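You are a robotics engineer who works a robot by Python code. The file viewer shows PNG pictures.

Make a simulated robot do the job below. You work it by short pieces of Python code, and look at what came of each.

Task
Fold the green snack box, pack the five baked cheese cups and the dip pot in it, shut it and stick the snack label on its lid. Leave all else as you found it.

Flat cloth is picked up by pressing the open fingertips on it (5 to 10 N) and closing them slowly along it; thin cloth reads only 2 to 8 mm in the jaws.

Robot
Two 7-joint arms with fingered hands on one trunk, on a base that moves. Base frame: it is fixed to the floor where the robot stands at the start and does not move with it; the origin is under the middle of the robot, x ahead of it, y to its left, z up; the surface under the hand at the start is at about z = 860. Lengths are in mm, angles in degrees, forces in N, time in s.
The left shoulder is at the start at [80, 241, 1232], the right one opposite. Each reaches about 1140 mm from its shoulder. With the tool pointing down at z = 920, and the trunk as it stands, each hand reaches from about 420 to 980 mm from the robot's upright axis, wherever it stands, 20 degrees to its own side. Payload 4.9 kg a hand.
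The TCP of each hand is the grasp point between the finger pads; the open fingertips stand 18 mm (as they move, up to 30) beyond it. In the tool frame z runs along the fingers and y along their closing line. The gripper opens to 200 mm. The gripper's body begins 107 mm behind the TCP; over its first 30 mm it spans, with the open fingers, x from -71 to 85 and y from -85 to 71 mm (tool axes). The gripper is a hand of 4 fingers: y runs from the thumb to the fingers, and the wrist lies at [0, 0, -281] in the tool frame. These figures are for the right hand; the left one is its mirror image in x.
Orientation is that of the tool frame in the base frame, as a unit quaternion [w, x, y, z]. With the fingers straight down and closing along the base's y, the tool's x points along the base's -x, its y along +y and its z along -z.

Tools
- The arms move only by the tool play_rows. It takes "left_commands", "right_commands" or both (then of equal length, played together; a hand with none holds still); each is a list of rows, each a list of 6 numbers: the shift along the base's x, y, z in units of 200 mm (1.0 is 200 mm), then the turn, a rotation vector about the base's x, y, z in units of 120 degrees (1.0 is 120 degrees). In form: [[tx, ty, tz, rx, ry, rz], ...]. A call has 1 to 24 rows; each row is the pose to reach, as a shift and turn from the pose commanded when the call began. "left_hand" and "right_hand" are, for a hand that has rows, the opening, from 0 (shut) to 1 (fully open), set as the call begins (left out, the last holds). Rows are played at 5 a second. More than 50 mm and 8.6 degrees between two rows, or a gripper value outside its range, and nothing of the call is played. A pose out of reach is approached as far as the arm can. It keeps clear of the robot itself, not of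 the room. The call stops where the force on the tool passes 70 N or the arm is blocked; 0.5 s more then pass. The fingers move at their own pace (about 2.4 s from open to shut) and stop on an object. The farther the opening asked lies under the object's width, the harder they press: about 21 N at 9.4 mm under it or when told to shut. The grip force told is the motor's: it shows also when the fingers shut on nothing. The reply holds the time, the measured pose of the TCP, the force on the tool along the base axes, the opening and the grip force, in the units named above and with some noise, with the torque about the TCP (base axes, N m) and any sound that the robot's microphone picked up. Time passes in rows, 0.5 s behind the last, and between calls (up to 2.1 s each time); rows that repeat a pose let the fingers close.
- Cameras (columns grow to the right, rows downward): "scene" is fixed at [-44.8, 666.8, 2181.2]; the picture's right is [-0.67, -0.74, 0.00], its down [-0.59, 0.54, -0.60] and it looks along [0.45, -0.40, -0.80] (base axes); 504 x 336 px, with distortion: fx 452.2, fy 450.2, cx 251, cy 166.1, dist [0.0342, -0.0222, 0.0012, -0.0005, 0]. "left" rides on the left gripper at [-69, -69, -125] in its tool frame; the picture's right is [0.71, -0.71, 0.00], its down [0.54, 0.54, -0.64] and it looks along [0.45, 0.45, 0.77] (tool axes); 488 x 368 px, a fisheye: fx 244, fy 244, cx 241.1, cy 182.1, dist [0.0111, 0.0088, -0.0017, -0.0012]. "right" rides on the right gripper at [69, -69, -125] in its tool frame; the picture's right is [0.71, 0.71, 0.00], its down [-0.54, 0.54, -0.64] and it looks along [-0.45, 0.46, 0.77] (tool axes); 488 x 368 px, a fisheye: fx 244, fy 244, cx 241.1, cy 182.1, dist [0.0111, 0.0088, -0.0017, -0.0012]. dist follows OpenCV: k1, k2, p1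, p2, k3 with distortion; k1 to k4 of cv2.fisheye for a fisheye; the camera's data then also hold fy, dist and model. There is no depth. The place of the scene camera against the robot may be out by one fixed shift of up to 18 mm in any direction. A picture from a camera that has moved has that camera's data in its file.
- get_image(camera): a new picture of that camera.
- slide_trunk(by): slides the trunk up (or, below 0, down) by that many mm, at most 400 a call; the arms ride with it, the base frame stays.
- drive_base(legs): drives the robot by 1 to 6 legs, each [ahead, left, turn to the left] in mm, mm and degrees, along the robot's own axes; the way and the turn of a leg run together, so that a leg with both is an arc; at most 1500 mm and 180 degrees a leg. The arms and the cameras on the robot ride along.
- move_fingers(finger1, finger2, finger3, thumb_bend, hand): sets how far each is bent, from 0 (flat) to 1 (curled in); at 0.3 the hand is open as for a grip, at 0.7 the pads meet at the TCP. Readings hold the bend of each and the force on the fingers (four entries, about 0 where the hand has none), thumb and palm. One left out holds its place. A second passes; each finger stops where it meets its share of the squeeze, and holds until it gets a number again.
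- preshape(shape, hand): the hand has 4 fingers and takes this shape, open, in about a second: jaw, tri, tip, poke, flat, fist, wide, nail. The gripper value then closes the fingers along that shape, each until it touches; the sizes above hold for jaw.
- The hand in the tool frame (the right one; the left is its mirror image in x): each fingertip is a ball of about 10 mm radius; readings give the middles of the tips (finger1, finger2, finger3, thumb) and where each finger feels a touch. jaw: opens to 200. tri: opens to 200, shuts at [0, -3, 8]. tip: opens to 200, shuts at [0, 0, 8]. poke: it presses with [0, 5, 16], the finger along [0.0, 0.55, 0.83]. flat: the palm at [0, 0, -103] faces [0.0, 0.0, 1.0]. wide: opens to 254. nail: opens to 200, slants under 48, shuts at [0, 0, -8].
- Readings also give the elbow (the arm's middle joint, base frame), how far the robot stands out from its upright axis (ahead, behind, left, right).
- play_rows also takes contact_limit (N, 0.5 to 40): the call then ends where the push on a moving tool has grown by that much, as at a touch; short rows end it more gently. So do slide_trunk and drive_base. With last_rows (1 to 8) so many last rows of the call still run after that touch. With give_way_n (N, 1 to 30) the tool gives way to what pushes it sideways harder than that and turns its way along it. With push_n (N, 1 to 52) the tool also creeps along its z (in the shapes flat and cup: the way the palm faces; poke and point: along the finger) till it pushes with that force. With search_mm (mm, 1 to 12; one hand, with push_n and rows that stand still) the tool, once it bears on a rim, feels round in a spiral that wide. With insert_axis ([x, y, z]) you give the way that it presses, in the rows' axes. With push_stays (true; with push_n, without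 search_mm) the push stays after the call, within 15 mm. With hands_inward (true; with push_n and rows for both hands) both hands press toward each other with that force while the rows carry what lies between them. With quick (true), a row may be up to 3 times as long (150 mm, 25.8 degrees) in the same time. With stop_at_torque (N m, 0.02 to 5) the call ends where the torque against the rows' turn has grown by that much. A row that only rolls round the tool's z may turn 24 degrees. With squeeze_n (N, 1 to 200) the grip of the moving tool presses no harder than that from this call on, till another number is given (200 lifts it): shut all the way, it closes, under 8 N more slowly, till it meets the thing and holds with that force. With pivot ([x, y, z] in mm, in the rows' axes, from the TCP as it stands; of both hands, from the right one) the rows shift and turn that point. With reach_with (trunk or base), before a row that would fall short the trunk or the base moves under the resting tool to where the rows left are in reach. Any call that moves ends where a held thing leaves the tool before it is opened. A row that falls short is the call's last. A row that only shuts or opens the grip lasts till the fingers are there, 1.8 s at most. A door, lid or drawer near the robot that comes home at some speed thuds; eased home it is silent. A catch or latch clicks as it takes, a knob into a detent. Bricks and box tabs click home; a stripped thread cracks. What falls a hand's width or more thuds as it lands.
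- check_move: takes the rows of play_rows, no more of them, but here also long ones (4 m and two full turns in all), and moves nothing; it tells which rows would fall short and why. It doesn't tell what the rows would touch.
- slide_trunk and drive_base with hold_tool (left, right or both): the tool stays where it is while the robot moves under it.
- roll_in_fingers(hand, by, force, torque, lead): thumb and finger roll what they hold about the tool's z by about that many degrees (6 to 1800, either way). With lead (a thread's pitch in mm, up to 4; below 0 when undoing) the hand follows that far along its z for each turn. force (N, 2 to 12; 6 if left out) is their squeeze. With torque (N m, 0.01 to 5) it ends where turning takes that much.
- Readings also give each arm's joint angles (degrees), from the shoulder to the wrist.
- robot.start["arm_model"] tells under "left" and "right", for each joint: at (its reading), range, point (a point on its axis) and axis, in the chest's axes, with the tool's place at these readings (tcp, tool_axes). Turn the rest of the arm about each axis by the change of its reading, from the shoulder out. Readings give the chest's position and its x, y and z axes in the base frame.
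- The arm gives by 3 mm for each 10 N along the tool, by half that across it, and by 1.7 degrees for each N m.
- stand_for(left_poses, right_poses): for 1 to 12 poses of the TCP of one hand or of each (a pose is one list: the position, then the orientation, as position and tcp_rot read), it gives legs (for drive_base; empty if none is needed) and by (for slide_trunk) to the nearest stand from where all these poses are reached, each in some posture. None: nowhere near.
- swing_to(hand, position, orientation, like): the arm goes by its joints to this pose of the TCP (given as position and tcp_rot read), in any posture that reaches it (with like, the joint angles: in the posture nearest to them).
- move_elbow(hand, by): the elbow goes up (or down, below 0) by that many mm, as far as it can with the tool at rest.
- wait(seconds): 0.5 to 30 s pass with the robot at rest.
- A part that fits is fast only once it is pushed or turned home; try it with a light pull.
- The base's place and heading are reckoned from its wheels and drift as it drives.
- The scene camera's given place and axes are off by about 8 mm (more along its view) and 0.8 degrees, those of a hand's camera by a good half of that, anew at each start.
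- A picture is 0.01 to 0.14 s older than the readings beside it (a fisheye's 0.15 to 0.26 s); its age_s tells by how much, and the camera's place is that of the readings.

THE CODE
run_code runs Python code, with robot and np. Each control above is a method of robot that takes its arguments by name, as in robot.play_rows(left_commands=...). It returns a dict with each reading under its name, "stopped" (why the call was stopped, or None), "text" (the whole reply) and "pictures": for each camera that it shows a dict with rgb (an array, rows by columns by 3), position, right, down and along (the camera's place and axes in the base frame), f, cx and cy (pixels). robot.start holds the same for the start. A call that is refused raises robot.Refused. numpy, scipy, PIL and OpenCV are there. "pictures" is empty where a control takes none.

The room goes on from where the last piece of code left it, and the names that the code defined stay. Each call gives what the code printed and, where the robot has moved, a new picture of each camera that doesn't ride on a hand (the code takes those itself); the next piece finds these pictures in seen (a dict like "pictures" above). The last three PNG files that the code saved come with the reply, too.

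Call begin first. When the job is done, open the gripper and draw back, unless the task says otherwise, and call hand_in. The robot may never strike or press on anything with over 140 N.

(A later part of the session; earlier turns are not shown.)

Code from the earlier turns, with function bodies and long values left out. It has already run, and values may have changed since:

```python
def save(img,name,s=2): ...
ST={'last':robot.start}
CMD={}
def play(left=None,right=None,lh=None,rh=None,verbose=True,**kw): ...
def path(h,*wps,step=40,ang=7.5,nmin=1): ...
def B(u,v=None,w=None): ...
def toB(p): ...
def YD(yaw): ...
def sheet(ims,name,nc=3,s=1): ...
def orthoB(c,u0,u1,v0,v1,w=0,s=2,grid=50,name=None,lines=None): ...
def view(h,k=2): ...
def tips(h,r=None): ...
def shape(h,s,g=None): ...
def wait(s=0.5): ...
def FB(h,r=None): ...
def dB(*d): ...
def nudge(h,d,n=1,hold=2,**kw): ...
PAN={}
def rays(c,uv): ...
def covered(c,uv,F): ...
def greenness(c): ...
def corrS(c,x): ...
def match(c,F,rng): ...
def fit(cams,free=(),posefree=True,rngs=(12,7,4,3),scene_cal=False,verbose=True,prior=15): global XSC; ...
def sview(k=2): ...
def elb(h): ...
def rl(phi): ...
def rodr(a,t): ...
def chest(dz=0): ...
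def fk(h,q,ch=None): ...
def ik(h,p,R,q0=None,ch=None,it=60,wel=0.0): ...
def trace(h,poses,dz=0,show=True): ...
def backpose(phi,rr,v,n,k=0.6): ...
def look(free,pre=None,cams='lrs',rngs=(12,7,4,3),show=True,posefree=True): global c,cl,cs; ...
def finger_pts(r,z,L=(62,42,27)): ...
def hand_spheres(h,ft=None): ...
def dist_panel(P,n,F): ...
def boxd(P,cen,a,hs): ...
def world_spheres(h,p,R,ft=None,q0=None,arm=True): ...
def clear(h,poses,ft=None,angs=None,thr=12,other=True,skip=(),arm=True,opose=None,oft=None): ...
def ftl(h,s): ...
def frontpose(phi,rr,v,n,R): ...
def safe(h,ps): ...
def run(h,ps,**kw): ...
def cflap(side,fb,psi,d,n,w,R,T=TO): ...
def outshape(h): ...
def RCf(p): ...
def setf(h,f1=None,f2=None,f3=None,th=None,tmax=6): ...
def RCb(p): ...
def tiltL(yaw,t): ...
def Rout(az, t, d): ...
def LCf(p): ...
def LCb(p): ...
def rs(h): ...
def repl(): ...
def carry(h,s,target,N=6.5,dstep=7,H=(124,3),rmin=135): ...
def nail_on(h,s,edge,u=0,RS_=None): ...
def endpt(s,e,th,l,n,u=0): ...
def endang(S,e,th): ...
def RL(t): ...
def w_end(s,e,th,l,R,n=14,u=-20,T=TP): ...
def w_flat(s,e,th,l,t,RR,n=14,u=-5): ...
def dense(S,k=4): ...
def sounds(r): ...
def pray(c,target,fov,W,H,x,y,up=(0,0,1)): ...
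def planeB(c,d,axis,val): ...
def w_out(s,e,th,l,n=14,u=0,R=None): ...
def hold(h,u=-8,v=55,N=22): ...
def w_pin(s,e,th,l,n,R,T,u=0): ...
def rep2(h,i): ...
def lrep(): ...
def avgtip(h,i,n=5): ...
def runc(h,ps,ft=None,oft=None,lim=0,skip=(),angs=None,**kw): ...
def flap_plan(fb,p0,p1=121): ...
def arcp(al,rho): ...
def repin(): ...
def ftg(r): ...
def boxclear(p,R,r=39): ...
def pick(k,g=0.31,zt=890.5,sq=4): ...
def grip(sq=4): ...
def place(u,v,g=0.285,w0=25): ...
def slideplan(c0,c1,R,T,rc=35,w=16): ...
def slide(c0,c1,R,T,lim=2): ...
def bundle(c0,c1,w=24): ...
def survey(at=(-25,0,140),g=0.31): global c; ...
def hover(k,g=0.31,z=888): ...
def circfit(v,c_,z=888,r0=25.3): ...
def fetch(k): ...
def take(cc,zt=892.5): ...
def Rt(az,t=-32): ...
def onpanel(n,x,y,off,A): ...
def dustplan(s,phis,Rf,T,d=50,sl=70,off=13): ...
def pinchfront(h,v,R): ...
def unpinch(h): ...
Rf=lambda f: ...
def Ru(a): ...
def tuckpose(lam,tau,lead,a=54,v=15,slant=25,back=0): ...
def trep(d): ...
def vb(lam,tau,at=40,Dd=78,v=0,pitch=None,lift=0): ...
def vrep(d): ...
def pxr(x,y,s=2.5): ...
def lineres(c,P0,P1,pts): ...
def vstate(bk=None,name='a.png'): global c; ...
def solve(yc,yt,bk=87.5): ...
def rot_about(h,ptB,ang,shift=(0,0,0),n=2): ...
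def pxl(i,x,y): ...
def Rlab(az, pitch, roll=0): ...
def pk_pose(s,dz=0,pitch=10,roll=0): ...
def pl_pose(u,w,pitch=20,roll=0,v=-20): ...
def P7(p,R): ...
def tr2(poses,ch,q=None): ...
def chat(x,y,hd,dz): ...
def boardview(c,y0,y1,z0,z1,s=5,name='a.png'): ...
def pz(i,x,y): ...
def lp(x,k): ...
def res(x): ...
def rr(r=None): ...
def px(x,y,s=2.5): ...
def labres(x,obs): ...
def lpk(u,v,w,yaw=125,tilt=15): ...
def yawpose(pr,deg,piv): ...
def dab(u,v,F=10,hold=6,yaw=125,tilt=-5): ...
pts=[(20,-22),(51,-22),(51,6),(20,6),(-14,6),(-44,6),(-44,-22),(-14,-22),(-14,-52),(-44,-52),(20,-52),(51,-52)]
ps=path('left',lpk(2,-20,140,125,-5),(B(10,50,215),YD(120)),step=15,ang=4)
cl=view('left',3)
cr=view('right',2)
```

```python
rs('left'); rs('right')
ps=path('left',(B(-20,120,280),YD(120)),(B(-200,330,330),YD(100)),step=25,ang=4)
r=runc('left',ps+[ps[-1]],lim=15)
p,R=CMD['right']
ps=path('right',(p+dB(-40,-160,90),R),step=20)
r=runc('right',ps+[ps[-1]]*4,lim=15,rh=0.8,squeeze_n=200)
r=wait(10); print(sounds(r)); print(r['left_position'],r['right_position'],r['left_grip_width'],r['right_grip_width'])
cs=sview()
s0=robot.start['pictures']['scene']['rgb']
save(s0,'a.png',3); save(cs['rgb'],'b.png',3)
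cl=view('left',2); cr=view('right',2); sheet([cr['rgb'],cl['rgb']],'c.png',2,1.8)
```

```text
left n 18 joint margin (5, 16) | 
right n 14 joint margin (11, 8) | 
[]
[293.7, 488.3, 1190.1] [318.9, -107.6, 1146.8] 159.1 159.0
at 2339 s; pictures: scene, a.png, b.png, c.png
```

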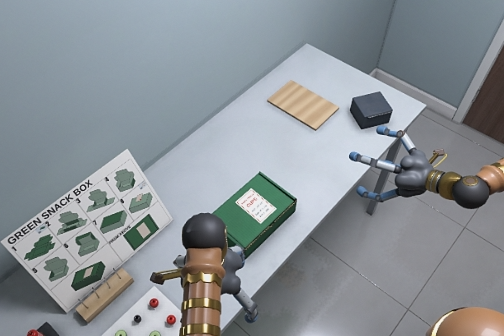

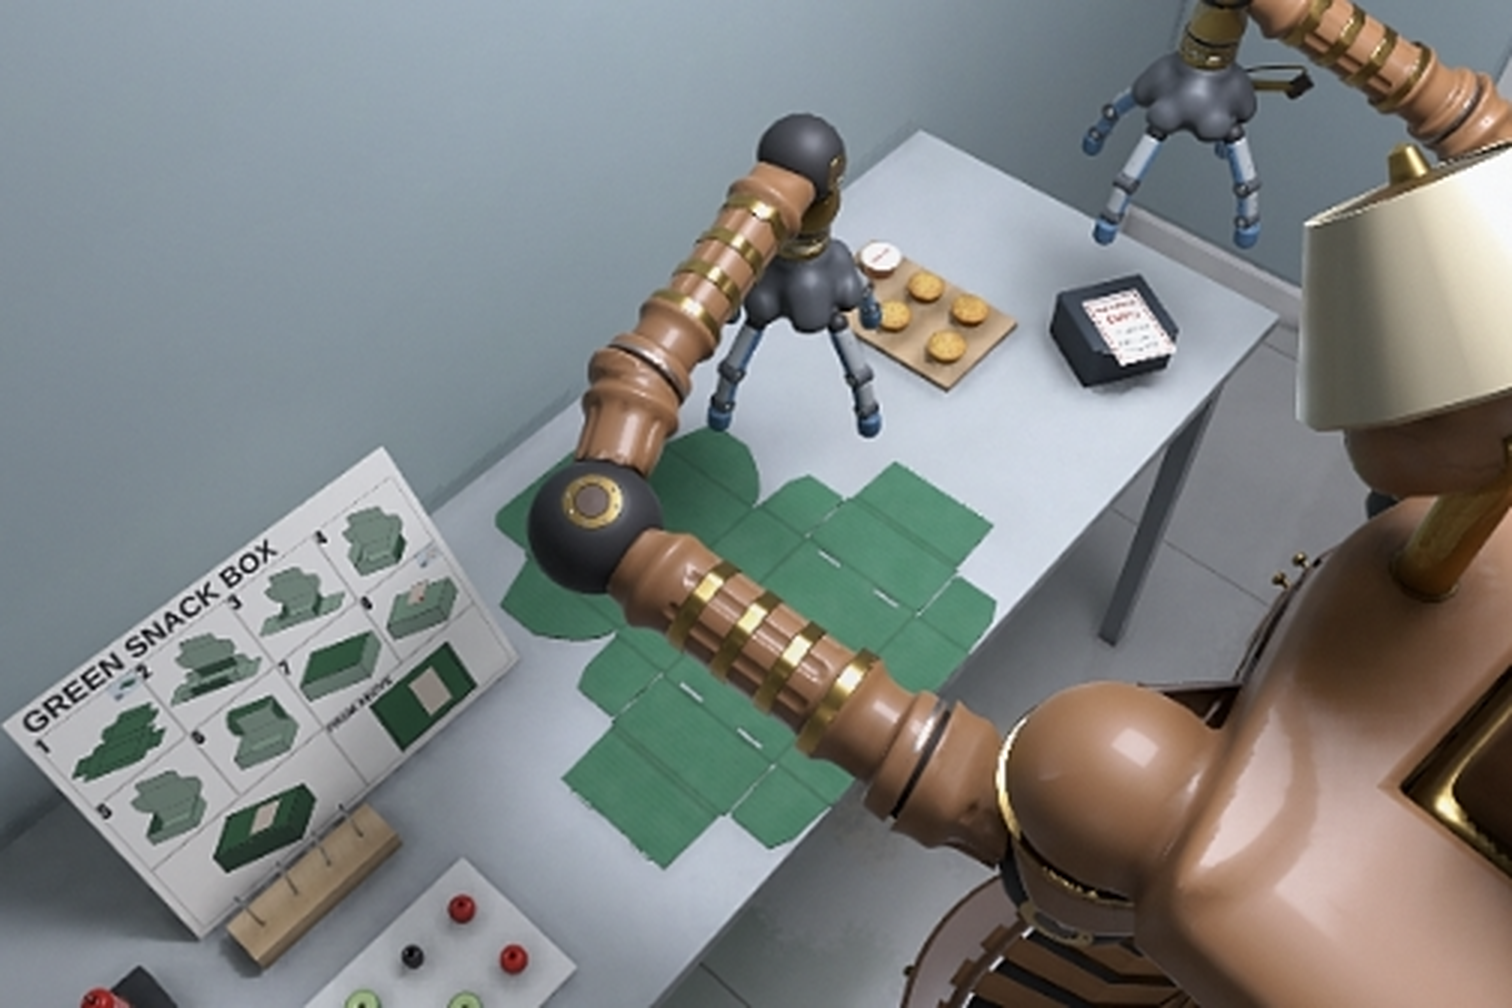

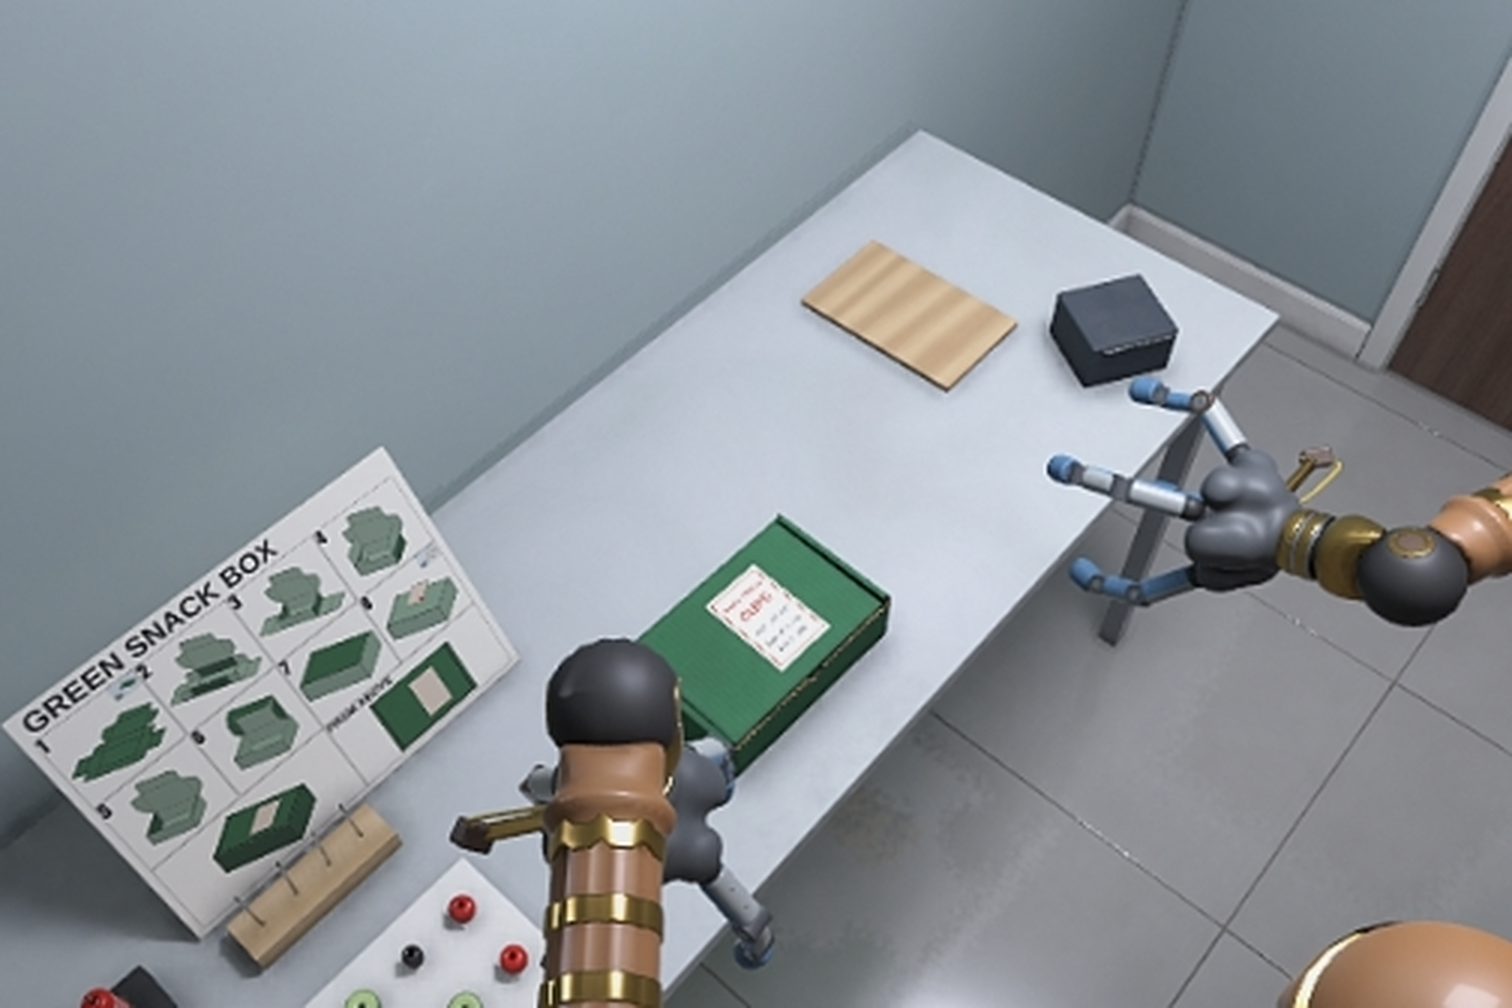

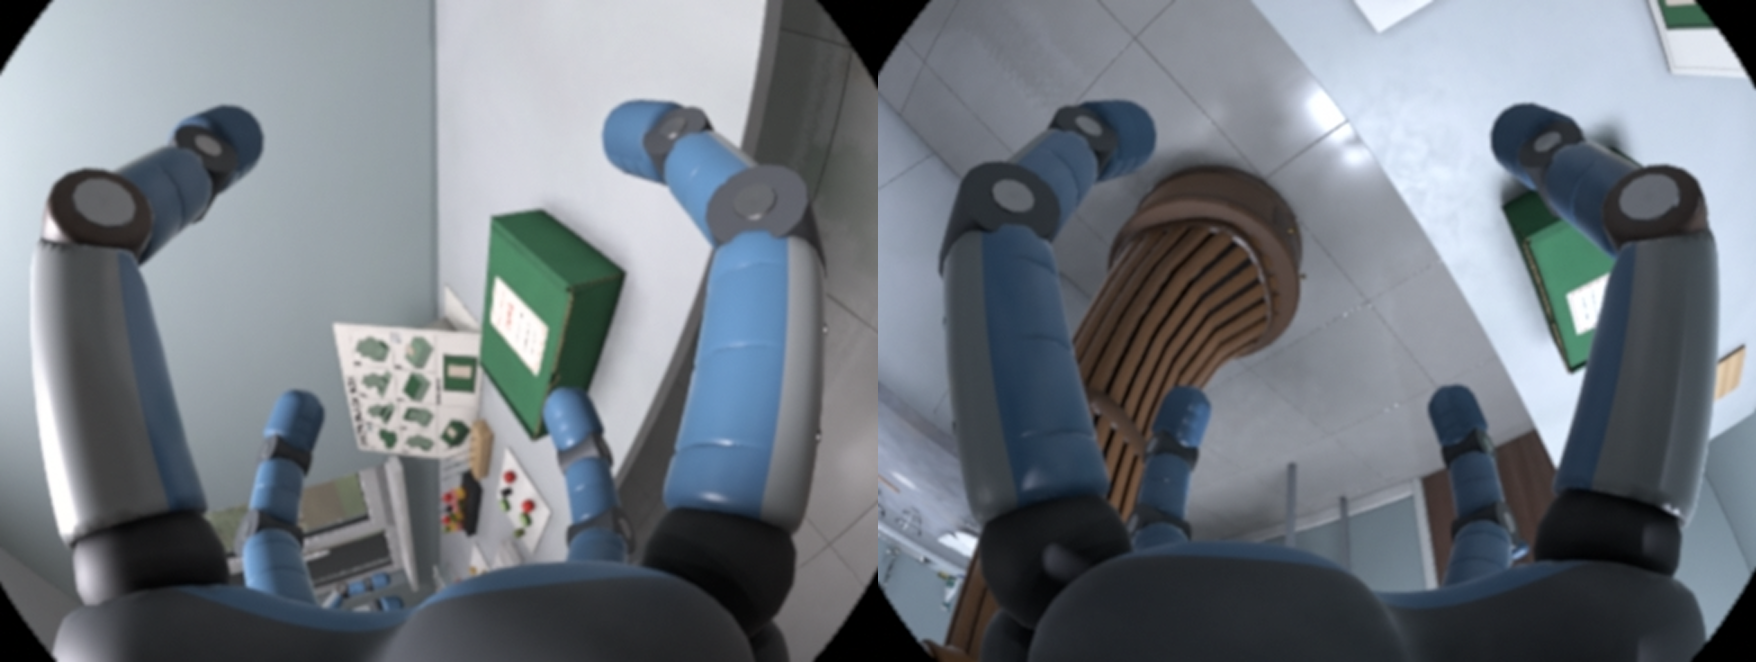

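Request:
hand_in()

```text
Handed in.
```

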